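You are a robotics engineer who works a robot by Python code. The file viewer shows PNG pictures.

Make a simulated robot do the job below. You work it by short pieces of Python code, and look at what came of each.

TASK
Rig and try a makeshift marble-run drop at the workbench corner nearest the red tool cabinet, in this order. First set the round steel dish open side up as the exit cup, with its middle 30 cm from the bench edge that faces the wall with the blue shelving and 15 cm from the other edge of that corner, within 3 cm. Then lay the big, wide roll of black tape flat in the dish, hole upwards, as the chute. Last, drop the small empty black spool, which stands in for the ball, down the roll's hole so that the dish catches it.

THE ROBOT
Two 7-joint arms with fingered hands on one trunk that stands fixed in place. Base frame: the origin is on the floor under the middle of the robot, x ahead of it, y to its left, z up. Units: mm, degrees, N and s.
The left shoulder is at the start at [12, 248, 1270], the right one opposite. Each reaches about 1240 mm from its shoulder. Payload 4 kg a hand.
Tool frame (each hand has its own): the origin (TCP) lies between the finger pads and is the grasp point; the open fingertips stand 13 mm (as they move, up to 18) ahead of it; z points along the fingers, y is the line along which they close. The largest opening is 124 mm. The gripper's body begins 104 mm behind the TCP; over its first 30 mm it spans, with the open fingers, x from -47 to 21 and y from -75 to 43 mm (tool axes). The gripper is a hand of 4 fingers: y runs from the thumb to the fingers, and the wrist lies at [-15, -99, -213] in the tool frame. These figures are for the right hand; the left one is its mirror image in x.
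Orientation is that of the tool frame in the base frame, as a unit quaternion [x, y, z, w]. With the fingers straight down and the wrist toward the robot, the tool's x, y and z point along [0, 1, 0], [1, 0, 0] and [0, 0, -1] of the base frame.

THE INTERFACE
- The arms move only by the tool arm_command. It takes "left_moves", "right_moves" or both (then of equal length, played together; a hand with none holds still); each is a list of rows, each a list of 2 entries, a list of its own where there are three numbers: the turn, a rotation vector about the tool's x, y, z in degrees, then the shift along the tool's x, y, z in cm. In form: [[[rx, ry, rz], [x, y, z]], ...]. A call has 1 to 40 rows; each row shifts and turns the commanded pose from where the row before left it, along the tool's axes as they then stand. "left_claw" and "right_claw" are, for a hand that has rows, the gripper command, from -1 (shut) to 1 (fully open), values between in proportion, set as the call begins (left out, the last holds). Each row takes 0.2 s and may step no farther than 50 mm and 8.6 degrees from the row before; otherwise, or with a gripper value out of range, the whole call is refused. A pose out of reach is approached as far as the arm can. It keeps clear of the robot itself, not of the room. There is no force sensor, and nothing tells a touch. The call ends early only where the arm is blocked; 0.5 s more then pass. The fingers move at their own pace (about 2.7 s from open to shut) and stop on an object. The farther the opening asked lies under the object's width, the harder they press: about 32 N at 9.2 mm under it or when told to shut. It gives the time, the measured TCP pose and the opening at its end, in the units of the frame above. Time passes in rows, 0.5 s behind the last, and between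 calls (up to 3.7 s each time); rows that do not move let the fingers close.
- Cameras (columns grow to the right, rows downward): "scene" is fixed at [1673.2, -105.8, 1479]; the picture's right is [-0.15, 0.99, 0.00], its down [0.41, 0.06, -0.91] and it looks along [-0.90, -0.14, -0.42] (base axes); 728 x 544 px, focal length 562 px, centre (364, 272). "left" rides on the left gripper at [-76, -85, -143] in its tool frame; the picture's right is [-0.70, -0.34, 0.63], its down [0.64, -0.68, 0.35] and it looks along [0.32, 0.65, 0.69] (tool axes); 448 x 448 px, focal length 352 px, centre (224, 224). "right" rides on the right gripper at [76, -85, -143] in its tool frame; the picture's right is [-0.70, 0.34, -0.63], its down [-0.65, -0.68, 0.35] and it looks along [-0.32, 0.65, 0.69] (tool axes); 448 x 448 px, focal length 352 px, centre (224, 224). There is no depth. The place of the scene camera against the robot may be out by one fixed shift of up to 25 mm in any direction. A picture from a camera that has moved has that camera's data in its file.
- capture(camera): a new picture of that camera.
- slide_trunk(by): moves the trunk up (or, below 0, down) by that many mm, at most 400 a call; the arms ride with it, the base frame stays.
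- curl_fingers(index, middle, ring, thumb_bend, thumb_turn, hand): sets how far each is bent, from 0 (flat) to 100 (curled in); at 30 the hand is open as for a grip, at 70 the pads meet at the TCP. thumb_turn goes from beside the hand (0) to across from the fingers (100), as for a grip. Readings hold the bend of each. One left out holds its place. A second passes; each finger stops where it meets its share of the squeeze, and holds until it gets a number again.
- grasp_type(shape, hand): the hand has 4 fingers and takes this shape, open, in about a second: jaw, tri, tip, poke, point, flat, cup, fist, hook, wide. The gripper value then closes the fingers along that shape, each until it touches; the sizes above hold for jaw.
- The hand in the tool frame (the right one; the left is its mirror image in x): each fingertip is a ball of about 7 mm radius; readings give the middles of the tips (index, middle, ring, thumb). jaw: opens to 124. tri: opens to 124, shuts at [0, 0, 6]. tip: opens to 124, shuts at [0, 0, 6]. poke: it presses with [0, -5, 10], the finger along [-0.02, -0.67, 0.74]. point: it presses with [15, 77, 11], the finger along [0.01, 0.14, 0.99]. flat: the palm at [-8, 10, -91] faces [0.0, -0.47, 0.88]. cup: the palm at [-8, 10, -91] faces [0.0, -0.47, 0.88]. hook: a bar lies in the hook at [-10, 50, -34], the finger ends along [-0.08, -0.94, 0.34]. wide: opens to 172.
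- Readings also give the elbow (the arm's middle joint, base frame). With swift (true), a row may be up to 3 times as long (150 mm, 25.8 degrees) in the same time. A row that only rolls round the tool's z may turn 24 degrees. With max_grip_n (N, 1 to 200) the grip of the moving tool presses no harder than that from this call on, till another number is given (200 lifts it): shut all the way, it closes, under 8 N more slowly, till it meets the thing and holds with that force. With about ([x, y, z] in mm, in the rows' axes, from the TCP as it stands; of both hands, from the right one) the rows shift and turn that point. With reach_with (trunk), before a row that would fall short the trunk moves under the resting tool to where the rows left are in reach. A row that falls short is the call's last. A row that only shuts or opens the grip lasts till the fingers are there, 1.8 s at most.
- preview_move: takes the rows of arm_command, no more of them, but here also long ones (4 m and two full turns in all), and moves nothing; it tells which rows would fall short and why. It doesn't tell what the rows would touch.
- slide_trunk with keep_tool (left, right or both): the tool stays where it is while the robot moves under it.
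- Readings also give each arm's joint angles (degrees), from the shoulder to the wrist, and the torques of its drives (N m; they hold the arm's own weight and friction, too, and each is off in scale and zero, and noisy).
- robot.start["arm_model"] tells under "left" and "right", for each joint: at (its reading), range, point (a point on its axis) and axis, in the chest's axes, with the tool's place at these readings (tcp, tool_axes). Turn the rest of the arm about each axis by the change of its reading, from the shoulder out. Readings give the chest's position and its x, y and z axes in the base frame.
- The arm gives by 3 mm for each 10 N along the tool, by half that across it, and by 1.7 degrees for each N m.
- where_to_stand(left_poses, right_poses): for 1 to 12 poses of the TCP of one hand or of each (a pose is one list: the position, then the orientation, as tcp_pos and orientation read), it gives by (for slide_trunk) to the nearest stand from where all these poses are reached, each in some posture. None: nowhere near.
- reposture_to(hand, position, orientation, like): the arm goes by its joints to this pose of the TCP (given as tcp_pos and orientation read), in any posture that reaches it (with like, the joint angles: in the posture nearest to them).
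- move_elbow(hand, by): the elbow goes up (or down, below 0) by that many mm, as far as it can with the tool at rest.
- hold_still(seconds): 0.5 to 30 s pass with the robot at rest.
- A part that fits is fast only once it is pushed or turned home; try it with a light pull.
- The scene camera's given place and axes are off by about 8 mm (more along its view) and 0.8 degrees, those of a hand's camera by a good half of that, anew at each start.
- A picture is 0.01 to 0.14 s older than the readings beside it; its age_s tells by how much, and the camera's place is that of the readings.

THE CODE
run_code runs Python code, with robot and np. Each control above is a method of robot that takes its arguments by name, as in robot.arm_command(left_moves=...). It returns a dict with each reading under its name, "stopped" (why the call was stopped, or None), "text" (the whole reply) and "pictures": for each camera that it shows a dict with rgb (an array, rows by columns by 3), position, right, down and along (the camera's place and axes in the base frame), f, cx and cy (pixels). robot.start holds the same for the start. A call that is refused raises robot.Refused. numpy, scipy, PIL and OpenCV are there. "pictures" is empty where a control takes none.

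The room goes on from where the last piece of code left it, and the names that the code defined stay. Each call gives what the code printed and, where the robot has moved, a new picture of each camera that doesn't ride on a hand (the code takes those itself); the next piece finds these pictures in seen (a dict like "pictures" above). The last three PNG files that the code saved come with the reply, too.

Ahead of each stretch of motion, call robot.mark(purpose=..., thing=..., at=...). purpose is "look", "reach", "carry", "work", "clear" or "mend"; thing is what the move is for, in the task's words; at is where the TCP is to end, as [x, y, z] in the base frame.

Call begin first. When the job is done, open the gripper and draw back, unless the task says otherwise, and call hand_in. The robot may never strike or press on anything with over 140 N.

Request:
begin()

```text
The code runs in /workdir/runs/start0.
t: 0.0
left_tcp_pos: [687.8, 60.9, 1185.2]
left_orientation: [0.707, 0.707, -0.001, -0.002]
left_grip_width: 123.6
left_shape: jaw
left_bend: [30.0, 30.0, 30.0, 30.0, 98.0]
left_fingertips: [[-7.9, 68.4, 4.6], [9.3, 69.5, 4.7], [25.6, 69.4, 0.5], [-0.1, -68.7, 1.1]]
left_joint angles: [82.0, 33.5, -64.0, 113.4, 54.8, -101.1, 67.6]
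left_joint torques: [43.14, 1.16, 20.57, -8.4, -1.2, -0.01, -0.33]
left_elbow: [461.0, 507.8, 1218.2]
right_tcp_pos: [643.4, -614.6, 1146.8]
right_orientation: [0.707, 0.707, 0.001, -0.001]
right_grip_width: 124.0
right_shape: jaw
right_bend: [30.0, 30.0, 30.0, 30.0, 98.0]
right_fingertips: [[7.9, 68.3, 4.8], [-9.0, 69.1, 4.8], [-25.6, 70.1, -0.2], [0.1, -68.7, 1.4]]
right_joint angles: [-8.1, 113.3, 1.1, 107.0, 95.1, -41.2, 24.7]
right_joint torques: [20.93, 35.46, 17.82, -7.93, 0.12, 0.43, 0.21]
right_elbow: [76.3, -727.6, 1470.4]
trunk travel left (down, up): [-425.0, 53.0]
chest position: [-23.5, -3.9, 1268.0]
chest axes: [[0.9999, 0.0002, -0.0116], [-0.0002, 1.0, 0.0027], [0.0116, -0.0027, 0.9999]]
at 0 s; pictures: scene
```

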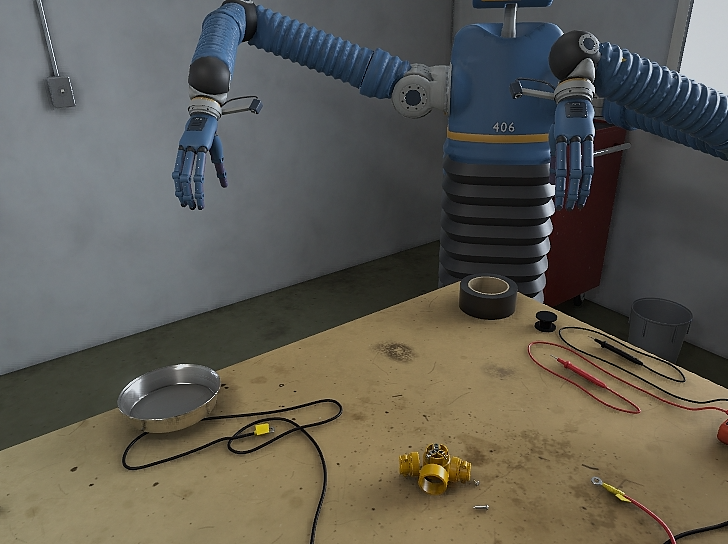

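```python
from PIL import Image
import json
print(robot.start.keys())
print(robot.start['arm_model'])
S=robot.start['pictures']['scene']
print({k:v for k,v in S.items() if k!='rgb'})
Image.fromarray(S['rgb']).resize((1456,1088),Image.LANCZOS).save('scene0.png')
P={}
for c in ['left','right']:
    r=robot.capture(camera=c)
    p=r['pictures'][c];P[c]=p
    print({k:v for k,v in p.items() if k!='rgb'})
    Image.fromarray(p['rgb']).resize((896,896),Image.LANCZOS).save(c+'0.png')
```

```text
dict_keys(['stopped', 'text', 't', 'left_tcp_pos', 'left_orientation', 'left_grip_width', 'left_shape', 'left_bend', 'left_fingertips', 'left_joint angles', 'left_joint torques', 'left_elbow', 'right_tcp_pos', 'right_orientation', 'right_grip_width', 'right_shape', 'right_bend', 'right_fingertips', 'right_joint angles', 'right_joint torques', 'right_elbow', 'trunk travel left (down, up)', 'chest position', 'chest axes', 'pictures', 'arm_model'])
{'left': {'at': [81.96, 33.47, -63.95, 113.42, 54.78, -101.11, 67.65], 'range': [[-66.0, 170.0], [-23.0, 147.0], [-147.0, 147.0], [2.0, 144.0], [-164.0, 164.0], [-115.0, 115.0], [-172.0, 172.0]], 'point': [[35.0, 166.2, 1.6], [35.0, 251.5, 1.3], [163.9, 337.5, -16.6], [484.9, 510.7, -44.9], [547.8, 379.2, 15.8], [605.4, 83.5, 141.4], [639.2, 83.3, 97.9]], 'axis': [[0.0, -1.0, 0.0027], [0.1359, 0.0027, 0.9907], [-0.8265, -0.5511, 0.1149], [0.1178, -0.3688, -0.922], [-0.1767, 0.9059, -0.3849], [-0.7304, -0.3828, -0.5656], [-0.6133, 0.0033, 0.7898]], 'slides': [False, False, False, False, False, False, False], 'tcp': [707.6, 67.6, -70.3], 'tool_axes': [[-0.0002, 1.0, -0.0043], [0.9999, 0.0002, 0.0145], [0.0145, -0.0043, -0.9999]]}, 'right': {'at': [-8.07, 113.34, 1.09, 106.95, 95.12, -41.15, 24.71], 'range': [[-66.0, 170.0], [-23.0, 147.0], [-147.0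, 147.0], [2.0, 144.0], [-164.0, 164.0], [-115.0, 115.0], [-172.0, 172.0]], 'point': [[35.0, -159.3, 2.5], [35.0, -244.6, 2.7], [43.4, -387.7, 64.3], [99.4, -721.2, 203.7], [255.3, -711.1, 181.1], [560.2, -621.6, 106.3], [593.9, -621.8, 62.8]], 'axis': [[0.0, -1.0, 0.0027], [-0.9906, 0.0004, 0.1365], [0.0541, -0.9171, 0.395], [0.1065, 0.3986, 0.9109], [0.9339, 0.2743, -0.2292], [0.3303, -0.9072, 0.2605], [0.6134, -0.0034, -0.7898]], 'slides': [False, False, False, False, False, False, False], 'tcp': [662.3, -607.5, -105.5], 'tool_axes': [[-0.0001, 1.0, -0.0044], [0.9999, 0.0002, 0.0146], [0.0146, -0.0044, -0.9999]]}}
{'position': array([1673.2, -105.8, 1479. ]), 'right': array([-0.1535,  0.9881,  0.    ]), 'down': array([ 0.4144,  0.0644, -0.9078]), 'along': array([-0.8971, -0.1394, -0.4193]), 'f': 562.2, 'cx': 364.0, 'cy': 272.0, 'age_s': 0.044}
{'position': array([ 602.6,  -14.8, 1328.6]), 'right': array([-0.3383, -0.6957, -0.6337]), 'down': array([-0.6816,  0.6455, -0.3447]), 'along': array([ 0.6488,  0.3154, -0.6925]), 'f': 352.2, 'cx': 224.0, 'cy': 224.0, 'age_s': 0.046}
{'position': array([ 557. , -537.6, 1290.5]), 'right': array([ 0.3391, -0.6957,  0.6332]), 'down': array([-0.6821, -0.6455, -0.3438]), 'along': array([ 0.648 , -0.3153, -0.6934]), 'f': 352.2, 'cx': 224.0, 'cy': 224.0, 'age_s': 0.029}
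at 0 s; pictures: scene0.png, left0.png, right0.png
```

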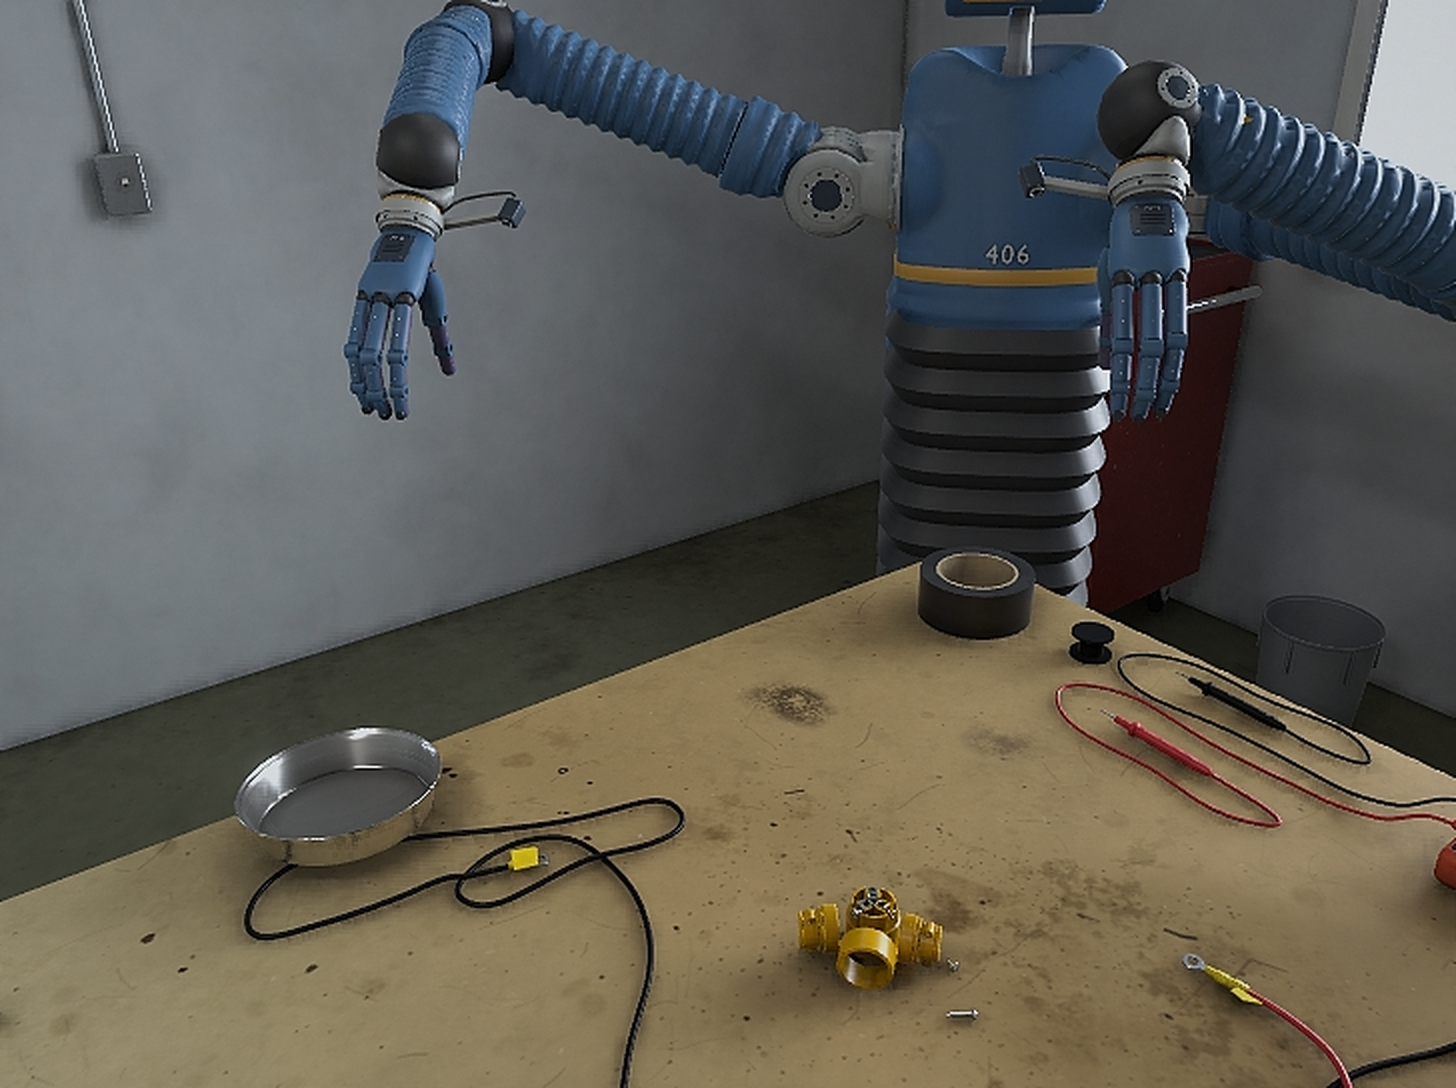

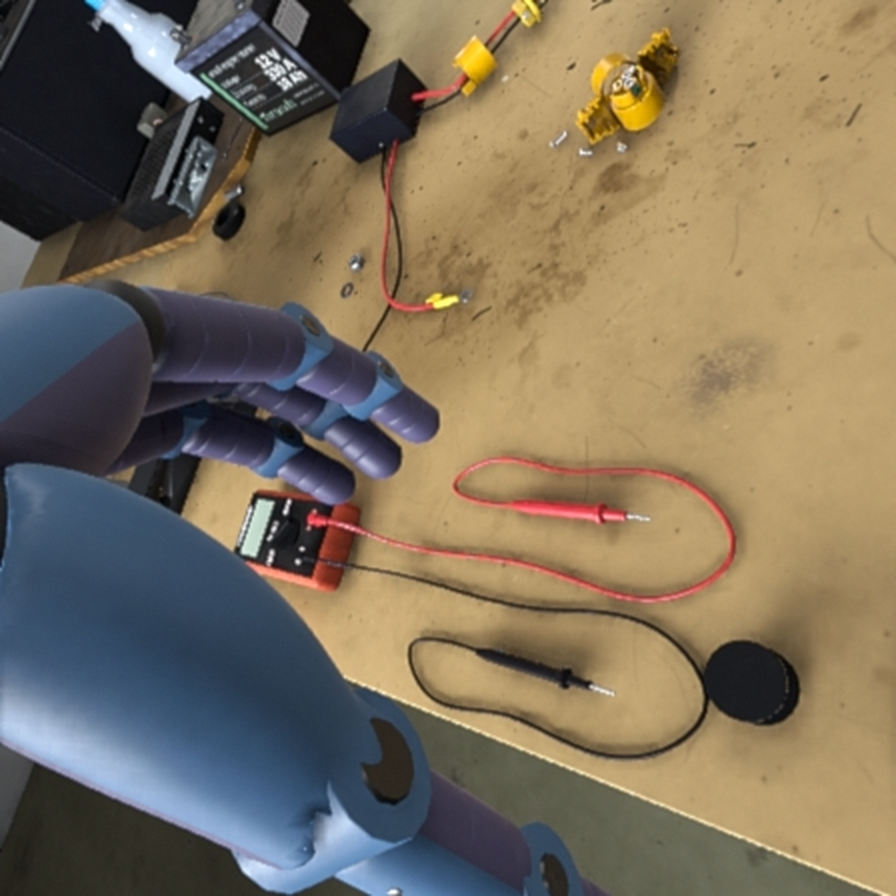

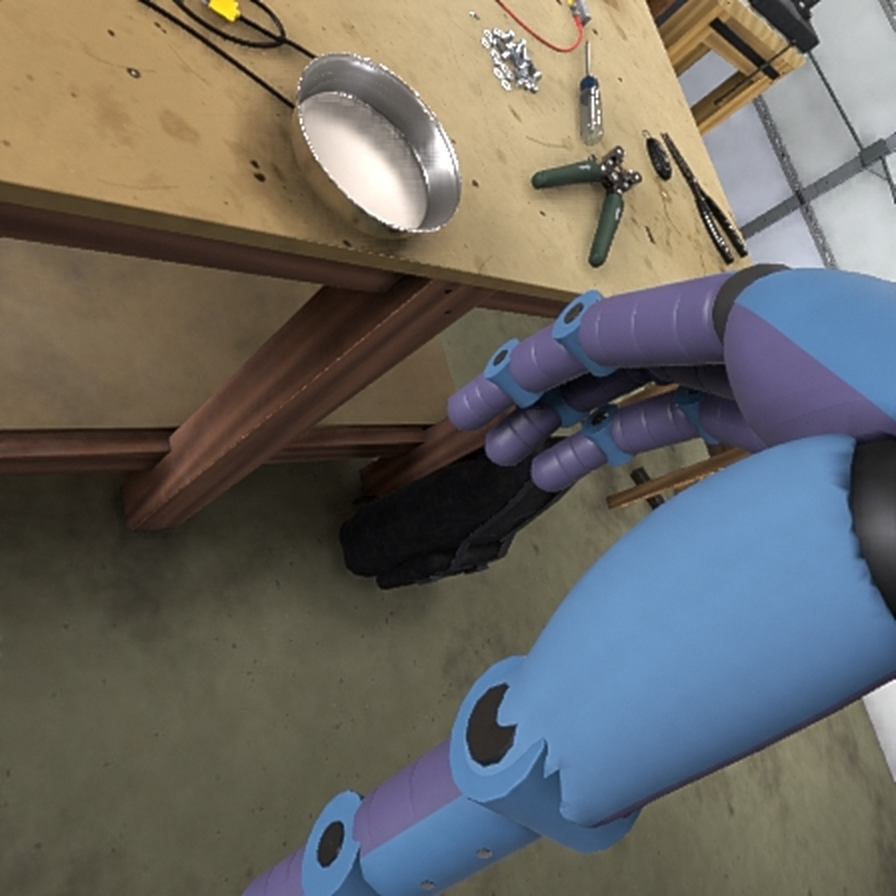

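```python
from scipy.spatial.transform import Rotation as R
def ray(p,u,v):
    d=p['along']+p['right']*(u-p['cx'])/p['f']+p['down']*(v-p['cy'])/p['f']
    return np.array(p['position'],float),d/np.linalg.norm(d)
def onz(p,u,v,z):
    o,d=ray(p,u,v);return o+d*(z-o[2])/d[2]
def tri(*obs):
    A=np.zeros((3,3));b=np.zeros(3);rs=[]
    for p,u,v in obs:
        o,d=ray(p,u,v);M=np.eye(3)-np.outer(d,d);A+=M;b+=M@o;rs.append((o,M))
    x=np.linalg.solve(A,b)
    return x.round(1),[round(float(np.linalg.norm(M@(x-o))),1) for o,M in rs]
def proj(p,X):
    d=np.array(X,float)-p['position'];z=d@p['along']
    return np.stack([p['cx']+p['f']*(d@p['right'])/z,p['cy']+p['f']*(d@p['down'])/z],-1)
def crop(p,box,name,s=6,gain=1.0,gam=1.0):
    im=Image.fromarray((np.clip((p['rgb']/255.)**gam*gain,0,1)*255).astype('uint8')).crop(box)
    im.resize((im.width*s,im.height*s),Image.BICUBIC).save(name)
L0,R0=P['left'],P['right']
print('ring term',tri((S,596,480.5),(L0,233,148.5)))
print('screw',tri((S,481,507.5),(L0,279.5,70)))
print('red tip',tri((S,551,355.5),(L0,324,259.5)))
print('black tip',tri((S,589,336),(L0,307,347)))
print('spool top',tri((S,546,316),(L0,374,341)))
print('yellow conn',tri((S,262,429),(R0,112,4)))
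print('ring mark',tri((S,281.5,385),(R0,66.5,36.5)))
print('spot',tri((S,224,386),(R0,129,88)))
crop(S,(440,255,600,355),'a.png',8,1,0.6)
crop(S,(100,345,260,455),'b.png',8)
crop(R0,(130,10,250,140),'c.png',8)
```

```text
ring term (array([1094.9,   94.1,  934.6]), [9.8, 9.8])
screw (array([1155.8,  -52.1,  932.3]), [10.0, 10.0])
red tip (array([812.8,  75.6, 939. ]), [11.7, 11.7])
black tip (array([739.1, 151.9, 938.7]), [13.1, 13.1])
spool top (array([700.8,  79.1, 955.1]), [12.6, 12.6])
yellow conn (array([1062.9, -362.7,  931. ]), [12.4, 12.4])
ring mark (array([ 949.2, -368.3,  924.5]), [13.4, 13.4])
spot (array([ 960.9, -463.6,  923.6]), [14.4, 14.4])
at 0 s; pictures: a.png, b.png, c.png
```

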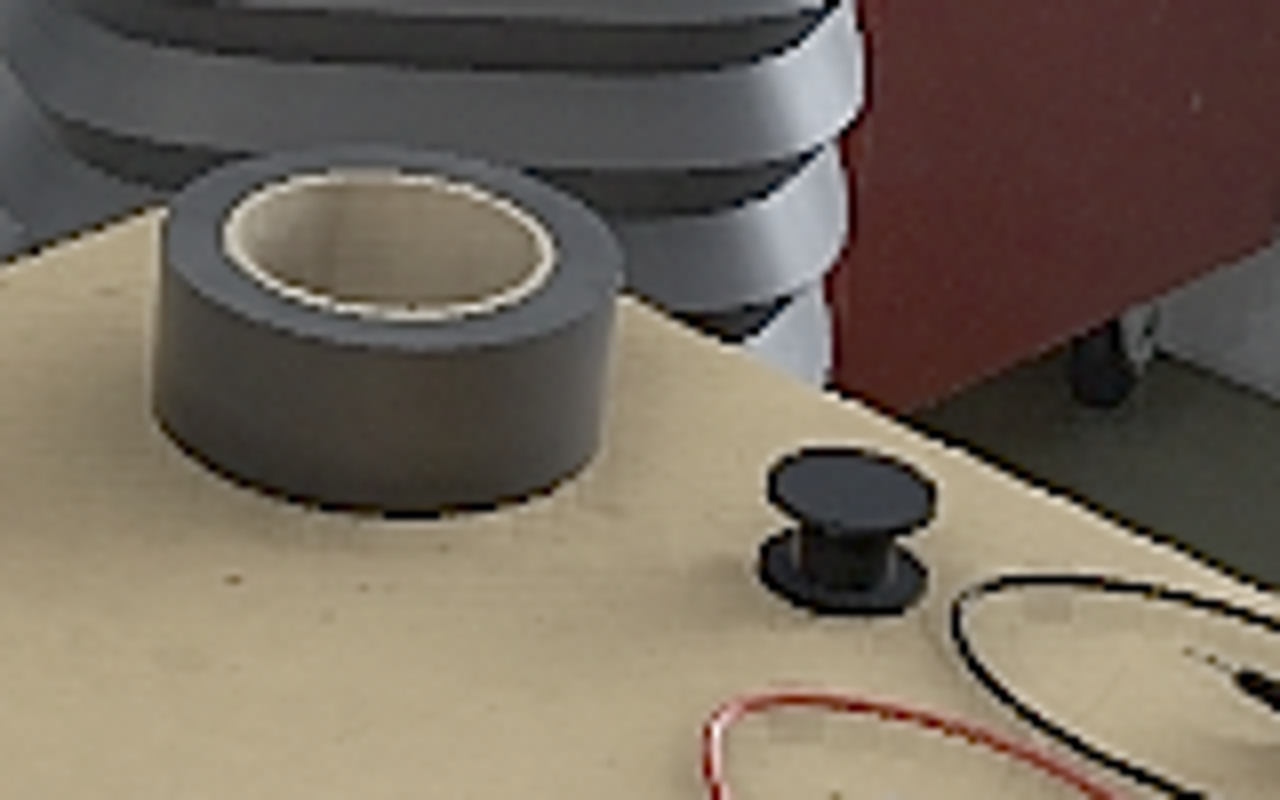

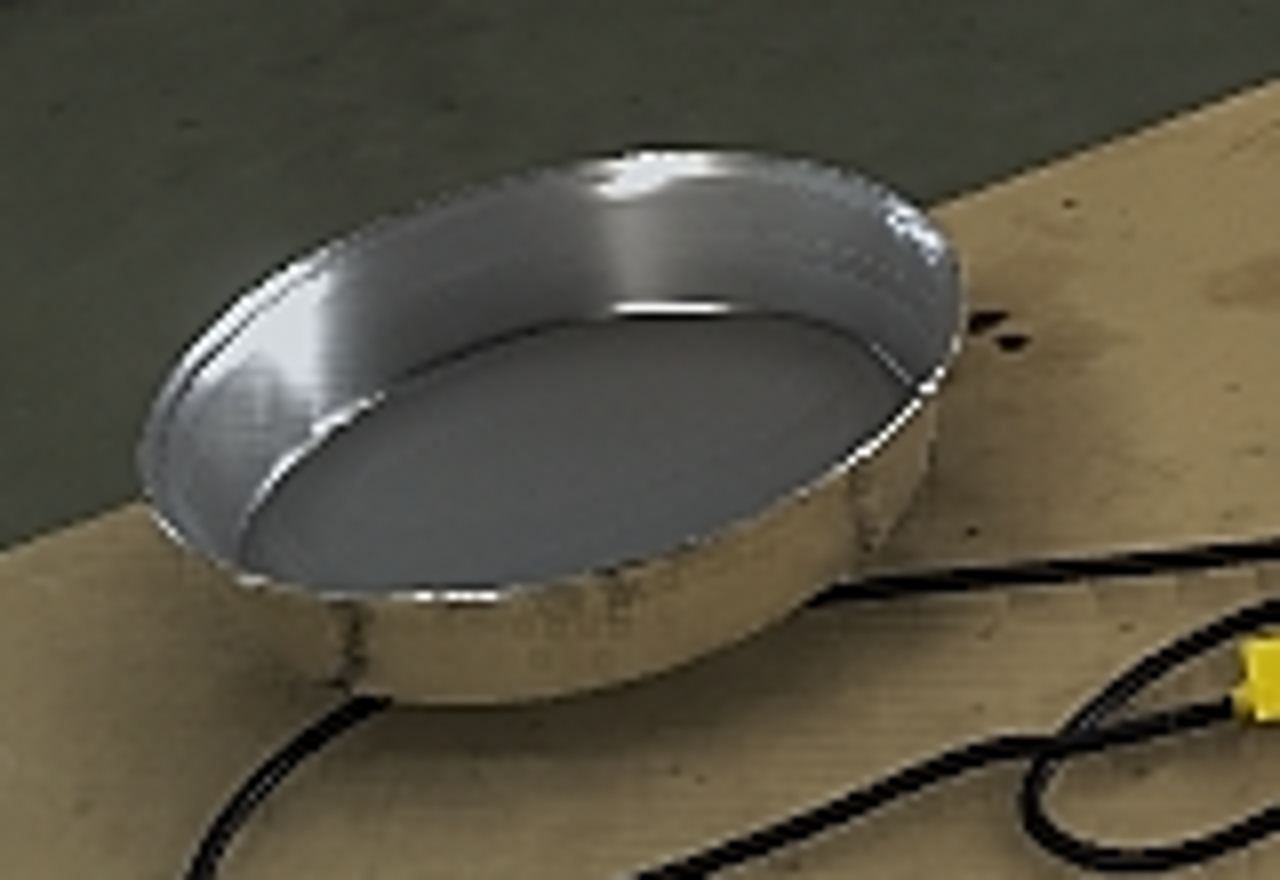

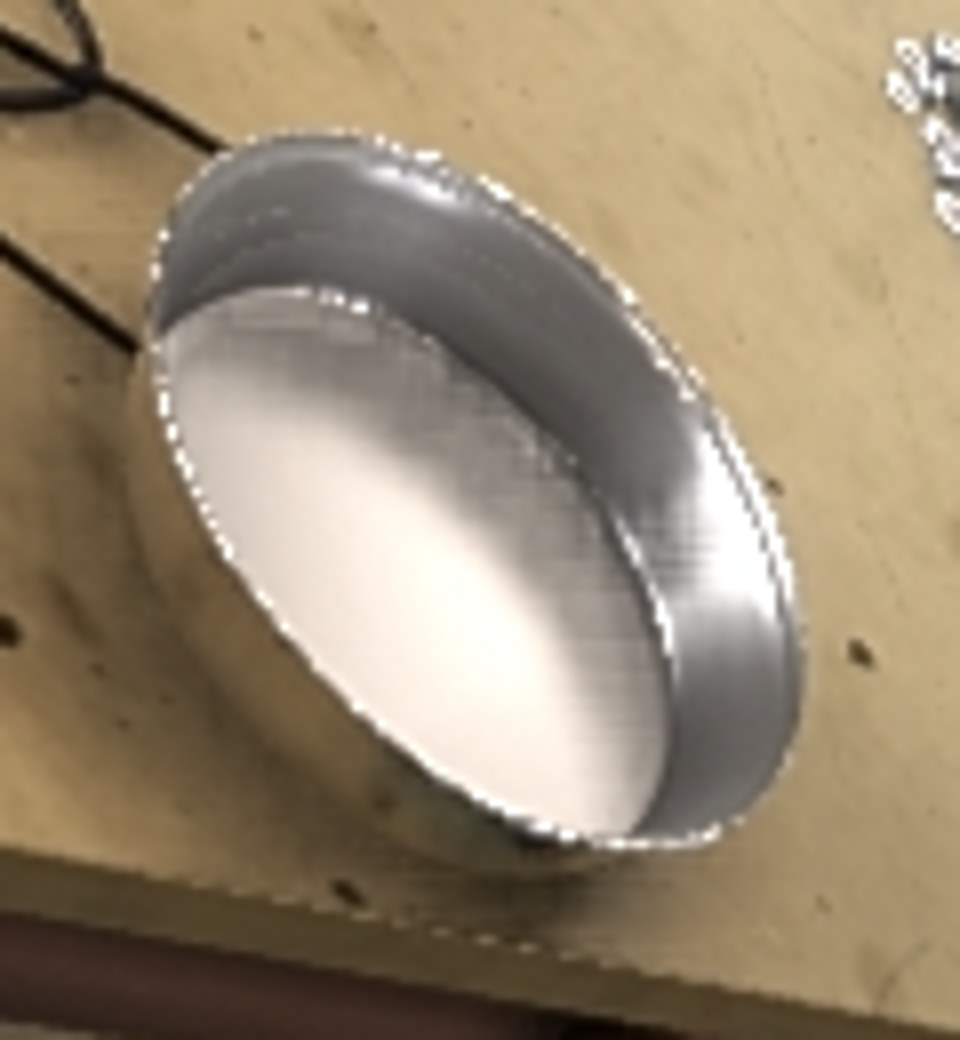

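```python
import cv2
st=robot.start
def tips(r,h):
    return np.array(r[h+'_tcp_pos'])+R.from_quat(r[h+'_orientation']).apply(r[h+'_fingertips'])
for h in ['left','right']:
    print(h,proj(S,tips(st,h)).round(1).tolist(), proj(P[h],tips(st,h)).round(1).tolist())
def cropm(p,box,name,s=6,pts=None,gam=1.0,lines=None):
    im=Image.fromarray((np.clip((p['rgb']/255.)**gam,0,1)*255).astype('uint8')).crop(box)
    a=np.array(im.resize((im.width*s,im.height*s),Image.BICUBIC))
    if pts is not None:
        for q in proj(p,np.array(pts)).reshape(-1,2):
            cv2.circle(a,(int((q[0]-box[0])*s),int((q[1]-box[1])*s)),2,(255,0,0),-1)
    if name: Image.fromarray(a).save(name)
    return a
a=cropm(S,(160,150,240,230),None,10,tips(st,'right'),0.7);b=cropm(S,(535,150,615,230),None,10,tips(st,'left'),0.7)
Image.fromarray(np.hstack([a,b])).save('a.png')
a=cropm(L0,(140,170,240,270),None,8,tips(st,'left'));b=cropm(R0,(205,170,305,270),None,8,tips(st,'right'))
Image.fromarray(np.hstack([a,b])).save('b.png')
```

```text
left [[544.8, 212.1], [555.7, 212.9], [566.4, 210.9], [539.5, 186.7]] [[215.9, 208.6], [197.3, 224.9], [176.3, 238.7], [311.0, 452.7]]
right [[182.1, 206.7], [173.6, 206.4], [164.8, 203.6], [207.0, 185.0]] [[234.2, 208.5], [252.2, 224.8], [274.6, 237.3], [140.4, 449.9]]
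at 0 s; pictures: a.png, b.png
```

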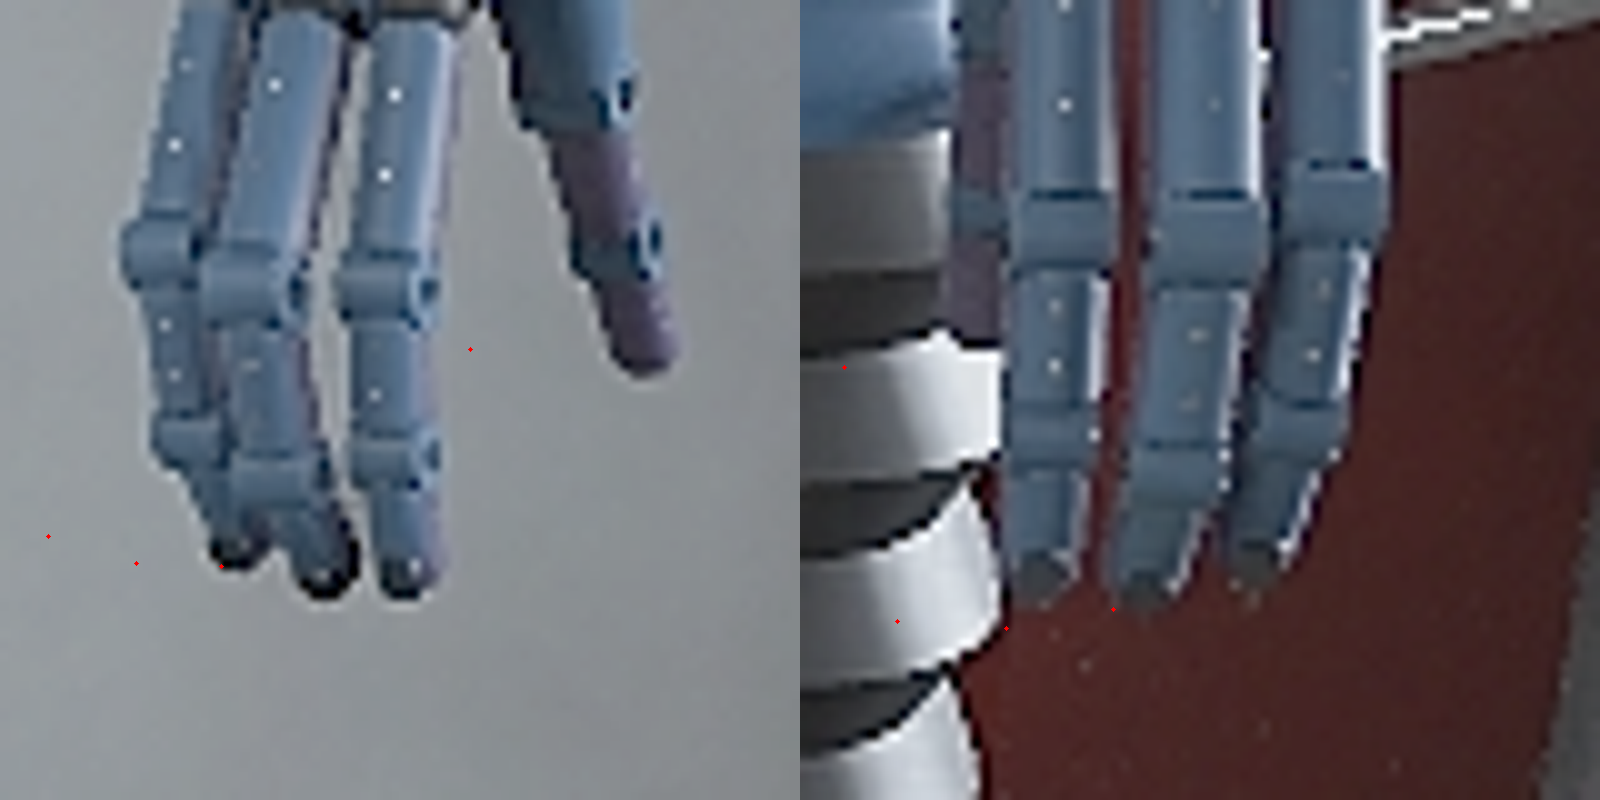

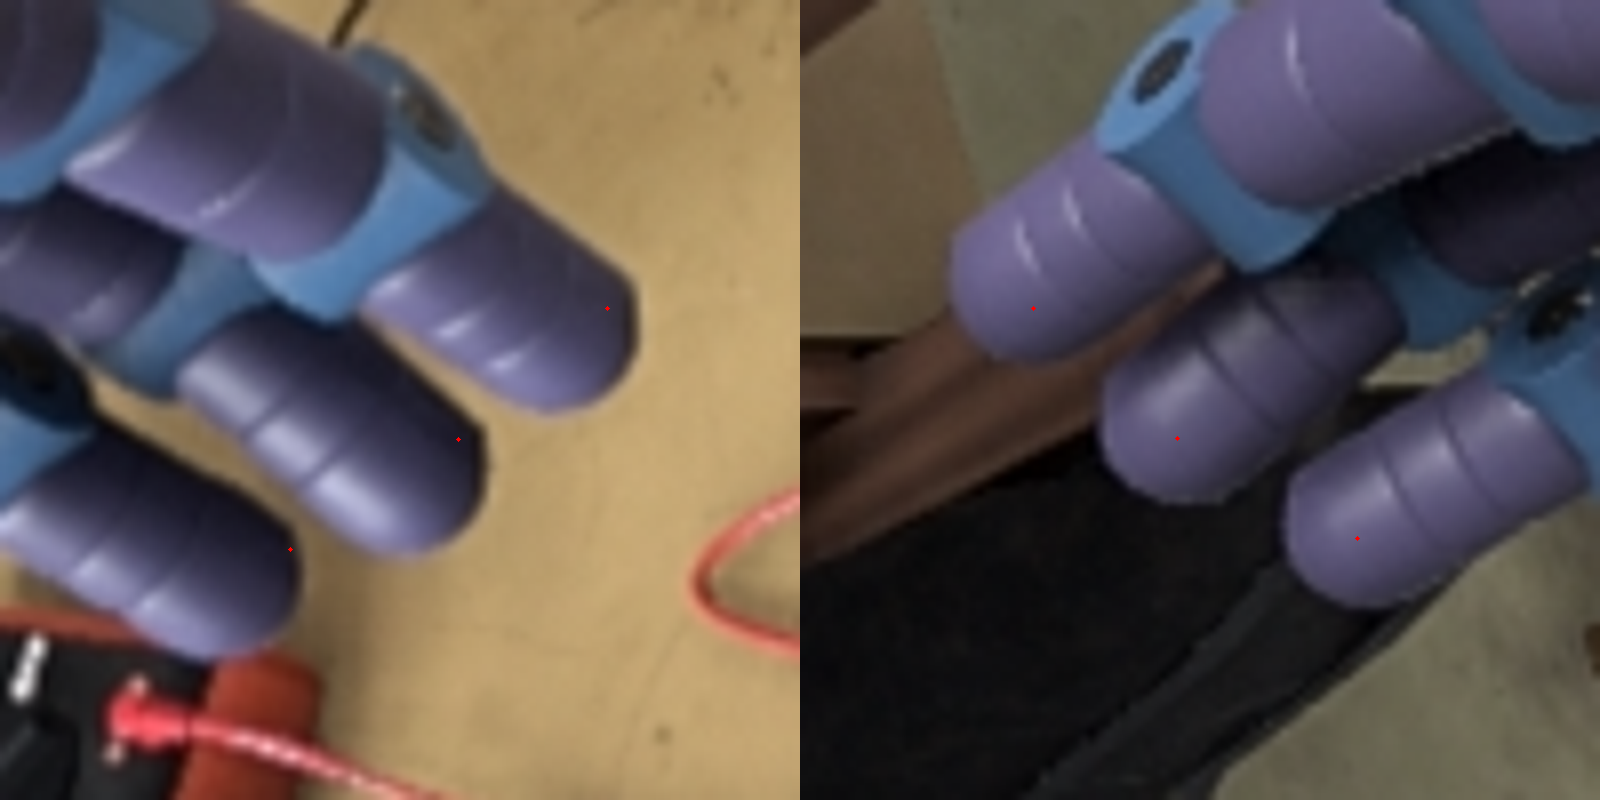

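```python
from scipy.optimize import least_squares
def adj(p,c):
    # c: shift in camera axes (3), rotvec in camera axes deg (3)
    M=np.stack([p['right'],p['down'],p['along']],1)
    U,_,Vt=np.linalg.svd(M);M=U@Vt
    M2=M@R.from_rotvec(np.radians(c[3:6])).as_matrix()
    q=dict(p);q['position']=p['position']+M@c[:3];q['right'],q['down'],q['along']=M2.T
    return q
pics={'S':('s',S),'L0':('l',L0),'R0':('r',R0)}
tR,tL=tips(st,'right'),tips(st,'left')
known=[('S',tR[0],200.8,206.7),('S',tR[1],192.5,206.7),('S',tR[2],183.8,204.0),('S',tR[3],224.4,184.7),
('S',tL[0],559.3,207.0),('S',tL[1],569.5,207.5),('S',tL[2],580.8,205.5),
('L0',tL[0],209.4,211.3),('L0',tL[1],190.4,228.8),('L0',tL[2],167.3,241.9),
('R0',tR[0],233.8,205),('R0',tR[1],252.9,222.8),('R0',tR[2],275.6,235.6)]
feats={'ringterm':(3,3,[('S',596.5,481),('L0',233,148.5)]),
'screw':(3,1,[('S',481,507.5),('L0',279.5,70)]),
'redtip':(3,2,[('S',551,355.5),('L0',324,259.5)]),
'blacktip':(3,2,[('S',589,336.5),('L0',307,347)]),
'spool':(30,20,[('S',546.5,316.3),('L0',374,341)]),
'yc':(6,3,[('S',262,429),('R0',112,4)]),
'ringmark':(0,.3,[('S',281.5,385.3),('R0',66.5,36.5)]),
'spot1':(0,.3,[('S',223.5,385.2),('R0',127.3,82)]),
'spot2':(0,.3,[('S',226.5,387.8),('R0',129.8,89)]),
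}
def BA(verbose=True):
    names=list(feats)
    x0=np.zeros(19+3*len(names));x0[18]=925
    for i,n in enumerate(names):
        k,u,v=feats[n][2][0];x0[19+3*i:22+3*i]=onz(pics[k][1],u,v,925+feats[n][0])
    def cams(x):
        C={'s':x[:6],'l':x[6:12],'r':x[12:18]}
        return {k:adj(p,C[t]) for k,(t,p) in pics.items()}
    def res(x):
        c=cams(x);r=[x[:3]/15,x[3:6]/0.6,x[6:9]/3,x[9:12]/0.4,x[12:15]/3,x[15:18]/0.4]
        for k,X,u,v in known: r.append((proj(c[k],X)-[u,v])/(0.7 if k[0]=='S' else 1.5))
        for i,n in enumerate(names):
            X=x[19+3*i:22+3*i];h,sh,ob=feats[n]
            r.append([(X[2]-x[18]-h)/sh])
            for k,u,v in ob: r.append((proj(c[k],X)-[u,v])/0.7)
        return np.concatenate(r)
    o=least_squares(res,x0,loss='soft_l1');x=o.x
    cov=np.linalg.inv(o.jac.T@o.jac)
    if verbose:
        print('cost',o.cost,'z',x[18],np.sqrt(cov[18,18]));print(x[:18].reshape(3,6).round(2))
        c=cams(x)
        for i,n in enumerate(names):
            X=x[19+3*i:22+3*i];print(n,X.round(1),[(k,(proj(c[k],X)-[u,v]).round(1).tolist()) for k,u,v in feats[n][2]])
        print([(k,(proj(c[k],X)-[u,v]).round(1).tolist()) for k,X,u,v in known])
    return {'s':x[:6],'l':x[6:12],'r':x[12:18]},x[18],cams(x)
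CAL,ZT,C=BA()
def top(p,z,x0=450,x1=1350,y0=-650,y1=450,s=1.0):
    xs=np.arange(x1,x0,-1/s);ys=np.arange(y1,y0,-1/s)
    X,Y=np.meshgrid(xs,ys,indexing='ij');W=np.stack([X,Y,np.full_like(X,z)],-1)
    uv=(proj(p,W)-0.5).astype('float32')
    im=cv2.remap(p['rgb'],uv[...,0],uv[...,1],cv2.INTER_CUBIC)
    im[((W-p['position'])@p['along'])<0]=0
    return im
for k in C: Image.fromarray(top(C[k],ZT)).save('top'+k+'.png')
```

```text
cost 22.46773266860028 z 921.6476520418114 1.742410044113012
[[ -6.05  -2.18 -14.75  -0.46  -1.31   0.75]
 [  5.3   -2.09   1.18  -0.03  -0.26  -0.11]
 [ -1.03   0.6    3.94  -0.21   0.31   0.28]]
ringterm [1101.8   83.8  924.9] [('S', [0.0, 0.0]), ('L0', [0.0, 0.0])]
screw [1166.3  -64.3  924.1] [('S', [-0.2, -0.2]), ('L0', [-0.5, -0.1])]
redtip [816.5  62.2 927.2] [('S', [0.2, 0.3]), ('L0', [0.2, 0.0])]
blacktip [741.2 138.5 926.1] [('S', [-0.2, 0.3]), ('L0', [-0.1, 0.1])]
spool [703.   64.9 942.4] [('S', [-0.4, 0.0]), ('L0', [-0.2, 0.1])]
yc [1072.4 -379.4  927.9] [('S', [0.1, 0.0]), ('R0', [0.1, 0.0])]
ringmark [ 957.5 -385.6  921.6] [('S', [0.2, -0.2]), ('R0', [0.2, -0.0])]
spot1 [ 976.1 -475.1  921.8] [('S', [2.9, 2.0]), ('R0', [0.2, 0.9])]
spot2 [ 971.4 -481.9  921.5] [('S', [-2.8, -2.6]), ('R0', [-0.2, -0.9])]
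[('S', [-0.1, 0.1]), ('S', [-0.1, -0.1]), ('S', [0.0, 0.1]), ('S', [-0.3, 0.2]), ('S', [-0.1, -0.1]), ('S', [0.7, -0.0]), ('S', [0.0, -0.2]), ('L0', [-0.3, 0.3]), ('L0', [0.2, -1.0]), ('L0', [2.3, -0.3]), ('R0', [0.2, 1.0]), ('R0', [-0.5, -0.3]), ('R0', [-0.4, -0.5])]
at 0 s; pictures: topS.png, topL0.png, topR0.png
```

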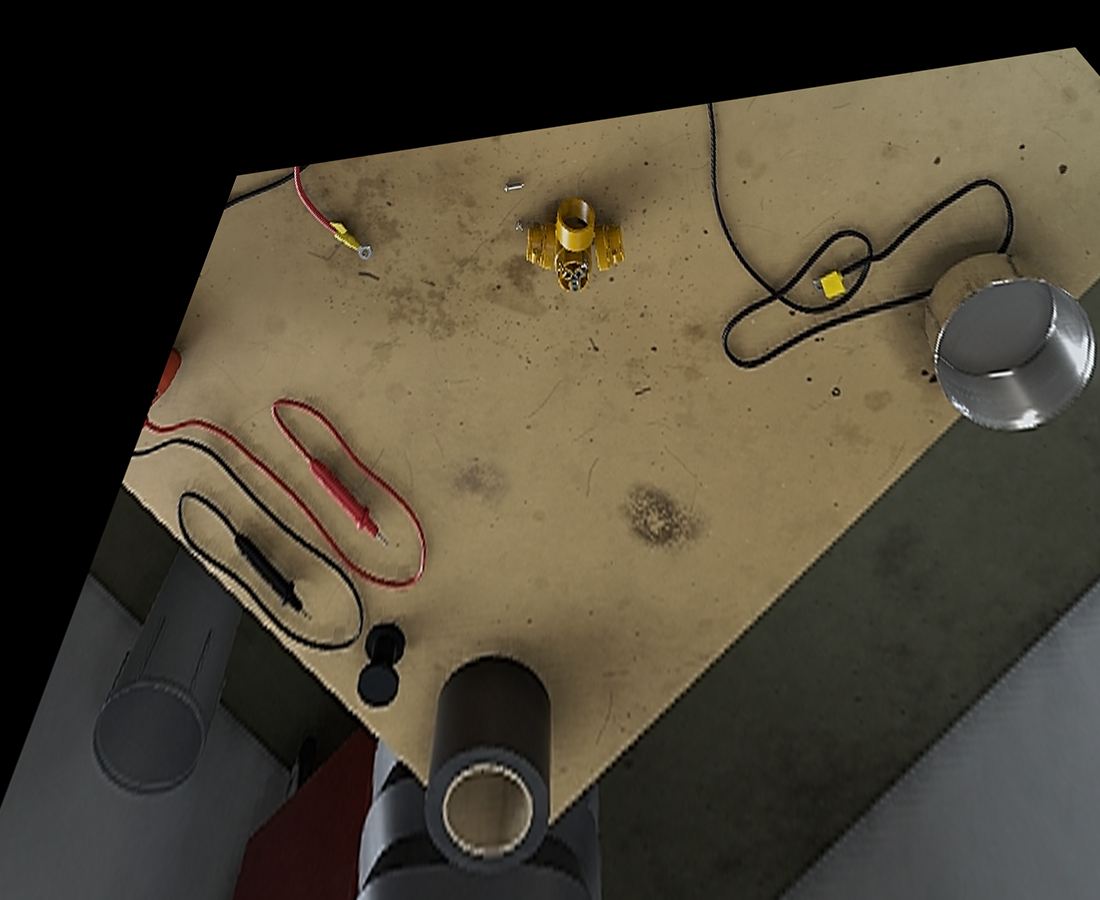

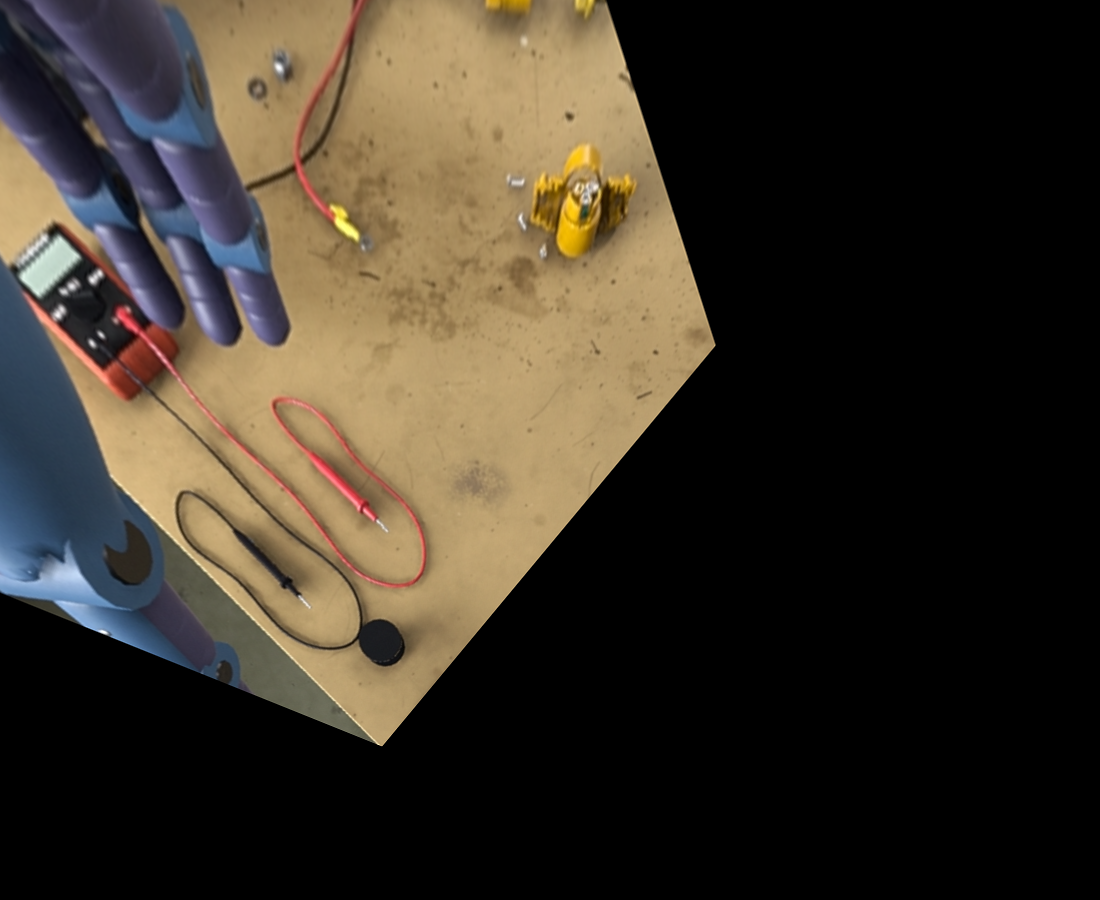

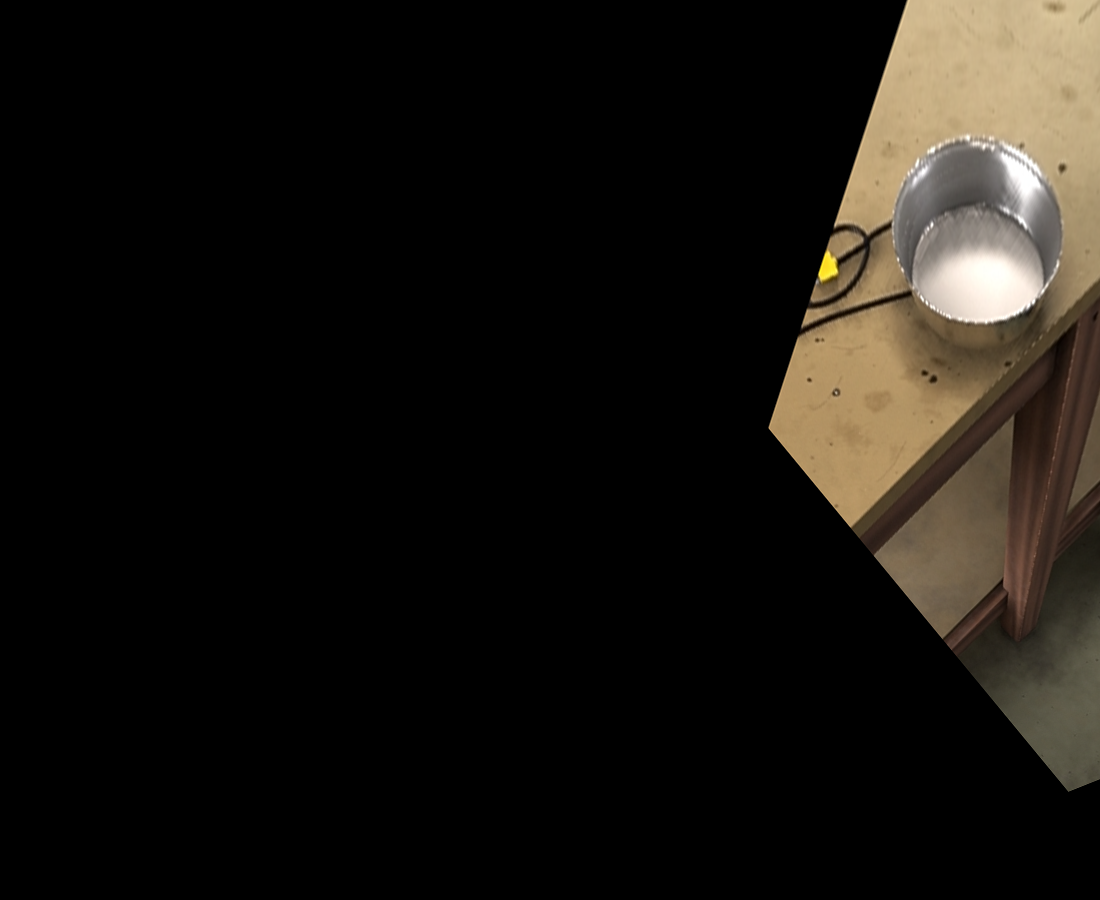

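```python
feats['spot1']=(0,.3,[('S',223.5,385.2),('R0',129.8,89)]);feats['spot2']=(0,.3,[('S',226.5,387.8),('R0',127.3,82)])
# more matches by correlation of the top views
def match(ka,kb,pts,w=14,sr=8):
    A=cv2.cvtColor(top(C[ka],ZT),cv2.COLOR_RGB2GRAY).astype('float32');B=cv2.cvtColor(top(C[kb],ZT),cv2.COLOR_RGB2GRAY).astype('float32')
    A=cv2.GaussianBlur(A,(0,0),1.2);B=cv2.GaussianBlur(B,(0,0),1.2);out=[]
    for (u,v) in pts:
        m=cv2.matchTemplate(B[v-w-sr:v+w+sr+1,u-w-sr:u+w+sr+1],A[v-w:v+w+1,u-w:u+w+1],cv2.TM_CCOEFF_NORMED)
        m2=cv2.resize(m,None,fx=5,fy=5,interpolation=cv2.INTER_CUBIC);_,mx,_,l=cv2.minMaxLoc(m2)
        du,dv=(l[0]-2)/5-sr,(l[1]-2)/5-sr
        Xa=[1350-v,450-u,ZT];Xb=[1350-v-dv,450-u-du,ZT]
        print(ka,kb,(u,v),round(mx,2),round(du,1),round(dv,1))
        if mx>0.7: out.append([(ka,*proj(C[ka],Xa)),(kb,*proj(C[kb],Xb))])
    return out
for i,o in enumerate(match('S','L0',[(369,275),(594,345),(654,350),(643,391),(478,480),(520,275),(420,305)])+match('S','R0',[(809,380),(877,400),(820,340),(1062,169),(1067,95),(850,433)])):
    feats['m%d'%i]=(0,.3,o)
CAL,ZT,C=BA()
def circ(c,r,n=None,N=360):
    t=np.linspace(0,2*np.pi,N,endpoint=False);p=np.stack([r*np.cos(t),r*np.sin(t),0*t],1)
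    if n is not None: p=R.from_rotvec(np.radians([n[0],n[1],0])).apply(p)
    return p+c
def fitc(obs,x0,tilt=False,z=None):
    def res(x):
        pts=circ([x[0],x[1],x[2] if z is None else z],x[3],x[4:6] if tilt else None,2000);r=[]
        for p,uv in obs:
            q=proj(p,pts);d=np.linalg.norm(q[None]-np.array(uv)[:,None],axis=2);i=d.argmin(1)
            t=q[(i+1)%2000]-q[i-1];t/=np.linalg.norm(t,axis=1)[:,None];e=np.array(uv)-q[i]
            r+=list(t[:,0]*e[:,1]-t[:,1]*e[:,0])
        return r
    o=least_squares(res,list(x0)+[0,0]);x=o.x
    if z is not None:x[2]=z
    return x.round(1),round(float(np.sqrt(np.mean(o.fun**2))),2)
def cp(box,s,l): return [(box[0]+a/s,box[1]+b/s) for a,b in l]
rimS=cp((100,345),8,[(140,465),(175,365),(290,265),(430,197),(560,160),(680,148),(800,162),(900,200),(962,280),(935,380),(850,462),(700,540),(560,585),(450,598),(330,596),(240,578),(165,522)])
rimR=cp((130,10),8,[(320,130),(220,155),(165,235),(155,330),(172,435),(228,550),(355,710),(480,802),(570,838),(660,846),(745,820),(795,735),(803,640),(775,520),(695,395),(625,292),(500,187),(420,150)])
print('rim',fitc([(C['S'],rimS),(C['R0'],rimR)],[1068,-529,960,75]),fitc([(C['S'],rimS),(C['R0'],rimR)],[1068,-529,960,75],True))
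botS=cp((100,345),8,[(240,550),(275,475),(380,395),(480,345),(620,315),(730,313),(820,322),(875,345),(912,385)])
botR=cp((130,10),8,[(170,328),(240,293),(320,290),(430,338),(570,460),(630,545),(670,650),(668,760),(635,830)])
print('bot',fitc([(C['S'],botS),(C['R0'],botR)],[1068,-529,925,62]),fitc([(C['S'],botS),(C['R0'],botR)],[1068,-529,925,62],True))
tb=cp((440,255),8,[(153,410),(200,462),(290,503),(400,517),(500,505),(570,475),(600,445)])
tt=cp((440,255),8,[(162,235),(185,187),(260,155),(370,143),(480,155),(570,195),(622,265),(595,315),(520,342),(420,350),(300,335),(210,298)])
ti=cp((440,255),8,[(224,240),(260,190),(370,168),(480,185),(555,255),(520,300),(420,320),(300,302)])
print('tape bottom',fitc([(C['S'],tb)],[640,-45,ZT,55],z=ZT))
for h in [44,48,52,56]: print(h,fitc([(C['S'],tt)],[640,-45,ZT,55],z=ZT+h),fitc([(C['S'],ti)],[640,-45,ZT,38],z=ZT+h))
sb=cp((440,255),8,[(758,570),(780,600),(850,615),(910,603),(929,575),(775,540)])
stp=cp((440,255),8,[(767,487),(790,457),(850,447),(910,461),(937,495),(915,525),(860,535),(795,520)])
print('spool b',fitc([(C['S'],sb)],[703,65,ZT,20],z=ZT+1))
for h in [20,24,28,32]: print(h,fitc([(C['S'],stp)],[703,65,ZT,20],z=ZT+h))
print('walls',[onz(C['S'],u,v,0).round() for u,v in [(0,375),(440,240),(600,303),(728,390)]])
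crop(L0,(340,305,415,375),'a.png',10,1,0.5)
crop(S,(540,0,728,400),'b.png',3,1,0.6)
crop(L0,(0,0,224,448),'c.png',3,1,0.6)
```

```text
S L0 (369, 275) 0.96 0.6 0.2
S L0 (594, 345) 0.97 1.6 3.2
S L0 (654, 350) 0.99 1.6 3.6
S L0 (643, 391) 0.97 1.6 3.8
S L0 (478, 480) 0.99 0.6 2.4
S L0 (520, 275) 0.91 1.8 1.4
S L0 (420, 305) 0.98 0.6 0.8
S R0 (809, 380) 1.0 0.2 0.6
S R0 (877, 400) 0.99 0.2 0.6
S R0 (820, 340) 0.93 6.4 -8.4
S R0 (1062, 169) 0.99 -0.6 -1.0
S R0 (1067, 95) 0.99 -0.6 -1.4
S R0 (850, 433) 0.98 0.2 0.4
cost 19.883160522491824 z 920.9353811531537 1.2839987487793114
[[ -4.76  -0.72 -14.25  -0.38  -1.37   0.72]
 [  4.63  -2.49   4.59  -0.13  -0.15  -0.3 ]
 [ -0.88   0.27   2.92  -0.31   0.25   0.16]]
ringterm [1100.8   84.4  924.3] [('S', [0.1, -0.0]), ('L0', [0.2, -0.1])]
screw [1165.6  -63.4  923.5] [('S', [0.2, -0.1]), ('L0', [0.0, -0.3])]
redtip [816.9  62.2 927.8] [('S', [0.3, 0.3]), ('L0', [0.3, -0.0])]
blacktip [742.  137.9 926.6] [('S', [-0.3, 0.5]), ('L0', [-0.1, 0.2])]
spool [704.1  64.6 943.5] [('S', [-0.3, 0.0]), ('L0', [-0.1, 0.1])]
yc [1071.5 -379.   927. ] [('S', [0.1, 0.0]), ('R0', [0.1, 0.1])]
ringmark [ 956.6 -385.3  920.9] [('S', [0.3, -0.1]), ('R0', [0.2, 0.0])]
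spot1 [ 969.8 -482.6  920.9] [('S', [-0.1, -0.3]), ('R0', [0.0, -0.2])]
spot2 [ 976.6 -473.9  920.9] [('S', [0.3, 0.0]), ('R0', [0.2, 0.1])]
m0 [1074.1   81.3  921. ] [('S', [-0.0, 0.1]), ('L0', [0.0, 0.1])]
m1 [1003.4 -143.9  920.9] [('S', [-0.1, -0.2]), ('L0', [-0.2, -0.0])]
m2 [ 998.4 -203.9  920.9] [('S', [-0.1, -0.3]), ('L0', [-0.2, -0.0])]
m3 [ 957.2 -193.   920.9] [('S', [-0.1, -0.3]), ('L0', [-0.2, -0.0])]
m4 [868.8 -27.7 920.9] [('S', [0.0, 0.1]), ('L0', [0.0, 0.0])]
m5 [1074.1  -69.9  920.9] [('S', [-0.2, 0.0]), ('L0', [-0.2, 0.2])]
m6 [1044.    30.4  921. ] [('S', [0.0, 0.1]), ('L0', [0.1, 0.1])]
m7 [ 968.6 -358.8  920.9] [('S', [0.1, -0.1]), ('R0', [0.1, -0.0])]
m8 [ 948.7 -426.9  920.9] [('S', [0.1, -0.1]), ('R0', [0.1, -0.0])]
m9 [1011.1 -373.8  921. ] [('S', [-2.9, 0.5]), ('R0', [-3.9, 0.0])]
m10 [1180.8 -611.3  920.9] [('S', [0.1, 0.1]), ('R0', [0.1, 0.1])]
m11 [1254.9 -616.1  920.9] [('S', [0.1, 0.1]), ('R0', [0.0, 0.1])]
m12 [ 915.8 -399.8  920.9] [('S', [0.1, -0.0]), ('R0', [0.1, 0.0])]
[('S', [-0.1, 0.1]), ('S', [-0.1, -0.1]), ('S', [0.0, 0.1]), ('S', [-0.2, 0.3]), ('S', [-0.1, -0.1]), ('S', [0.7, -0.0]), ('S', [0.1, -0.1]), ('L0', [-0.1, 0.1]), ('L0', [0.1, -1.0]), ('L0', [1.8, -0.1]), ('R0', [0.3, 1.0]), ('R0', [-0.5, -0.4]), ('R0', [-0.5, -0.5])]
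rim (array([1048.8, -528.9,  966.1,   74.8,    0. ,    0. ]), 1.65) (array([1049.6, -529. ,  965.7,   74.9,    1.6,   -3. ]), 0.35)
bot (array([1055.7, -526.9,  935.7,   63.9,    0. ,    0. ]), 0.62) (array([ 1.0504e+03, -5.2800e+02,  9.3620e+02,  6.3400e+01,  1.0000e+00,
       -4.4000e+00]), 0.25)
tape bottom (array([633.5, -43.6, 920.9,  57.4,   0. ,   0. ]), 0.2)
44 (array([627.1, -42.3, 964.9,  58.5,   0. ,   0. ]), 0.28) (array([626.6, -42.8, 964.9,  42.3,   0. ,   0. ]), 0.29)
48 (array([635.2, -42.8, 968.9,  58.1,   0. ,   0. ]), 0.28) (array([634.7, -43.3, 968.9,  41.9,   0. ,   0. ]), 0.29)
52 (array([643.3, -43.3, 972.9,  57.6,   0. ,   0. ]), 0.28) (array([642.9, -43.8, 972.9,  41.6,   0. ,   0. ]), 0.29)
56 (array([651.5, -43.8, 976.9,  57.2,   0. ,   0. ]), 0.28) (array([651. , -44.3, 976.9,  41.3,   0. ,   0. ]), 0.29)
spool b (array([706. ,  65. , 921.9,  20. ,   0. ,   0. ]), 0.33)
20 (array([699. ,  66.1, 940.9,  20.4,   0. ,   0. ]), 0.39)
24 (array([706.3,  64.8, 944.9,  20.3,   0. ,   0. ]), 0.39)
28 (array([713.5,  63.5, 948.9,  20.1,   0. ,   0. ]), 0.39)
32 (array([720.8,  62.2, 952.9,  20. ,   0. ,   0. ]), 0.39)
walls [array([ -124., -2145.,     0.]), array([-2013.,  -236.,     0.]), array([-1194.,   671.,     0.]), array([-467., 1041.,    0.])]
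at 0 s; pictures: a.png, b.png, c.png
```

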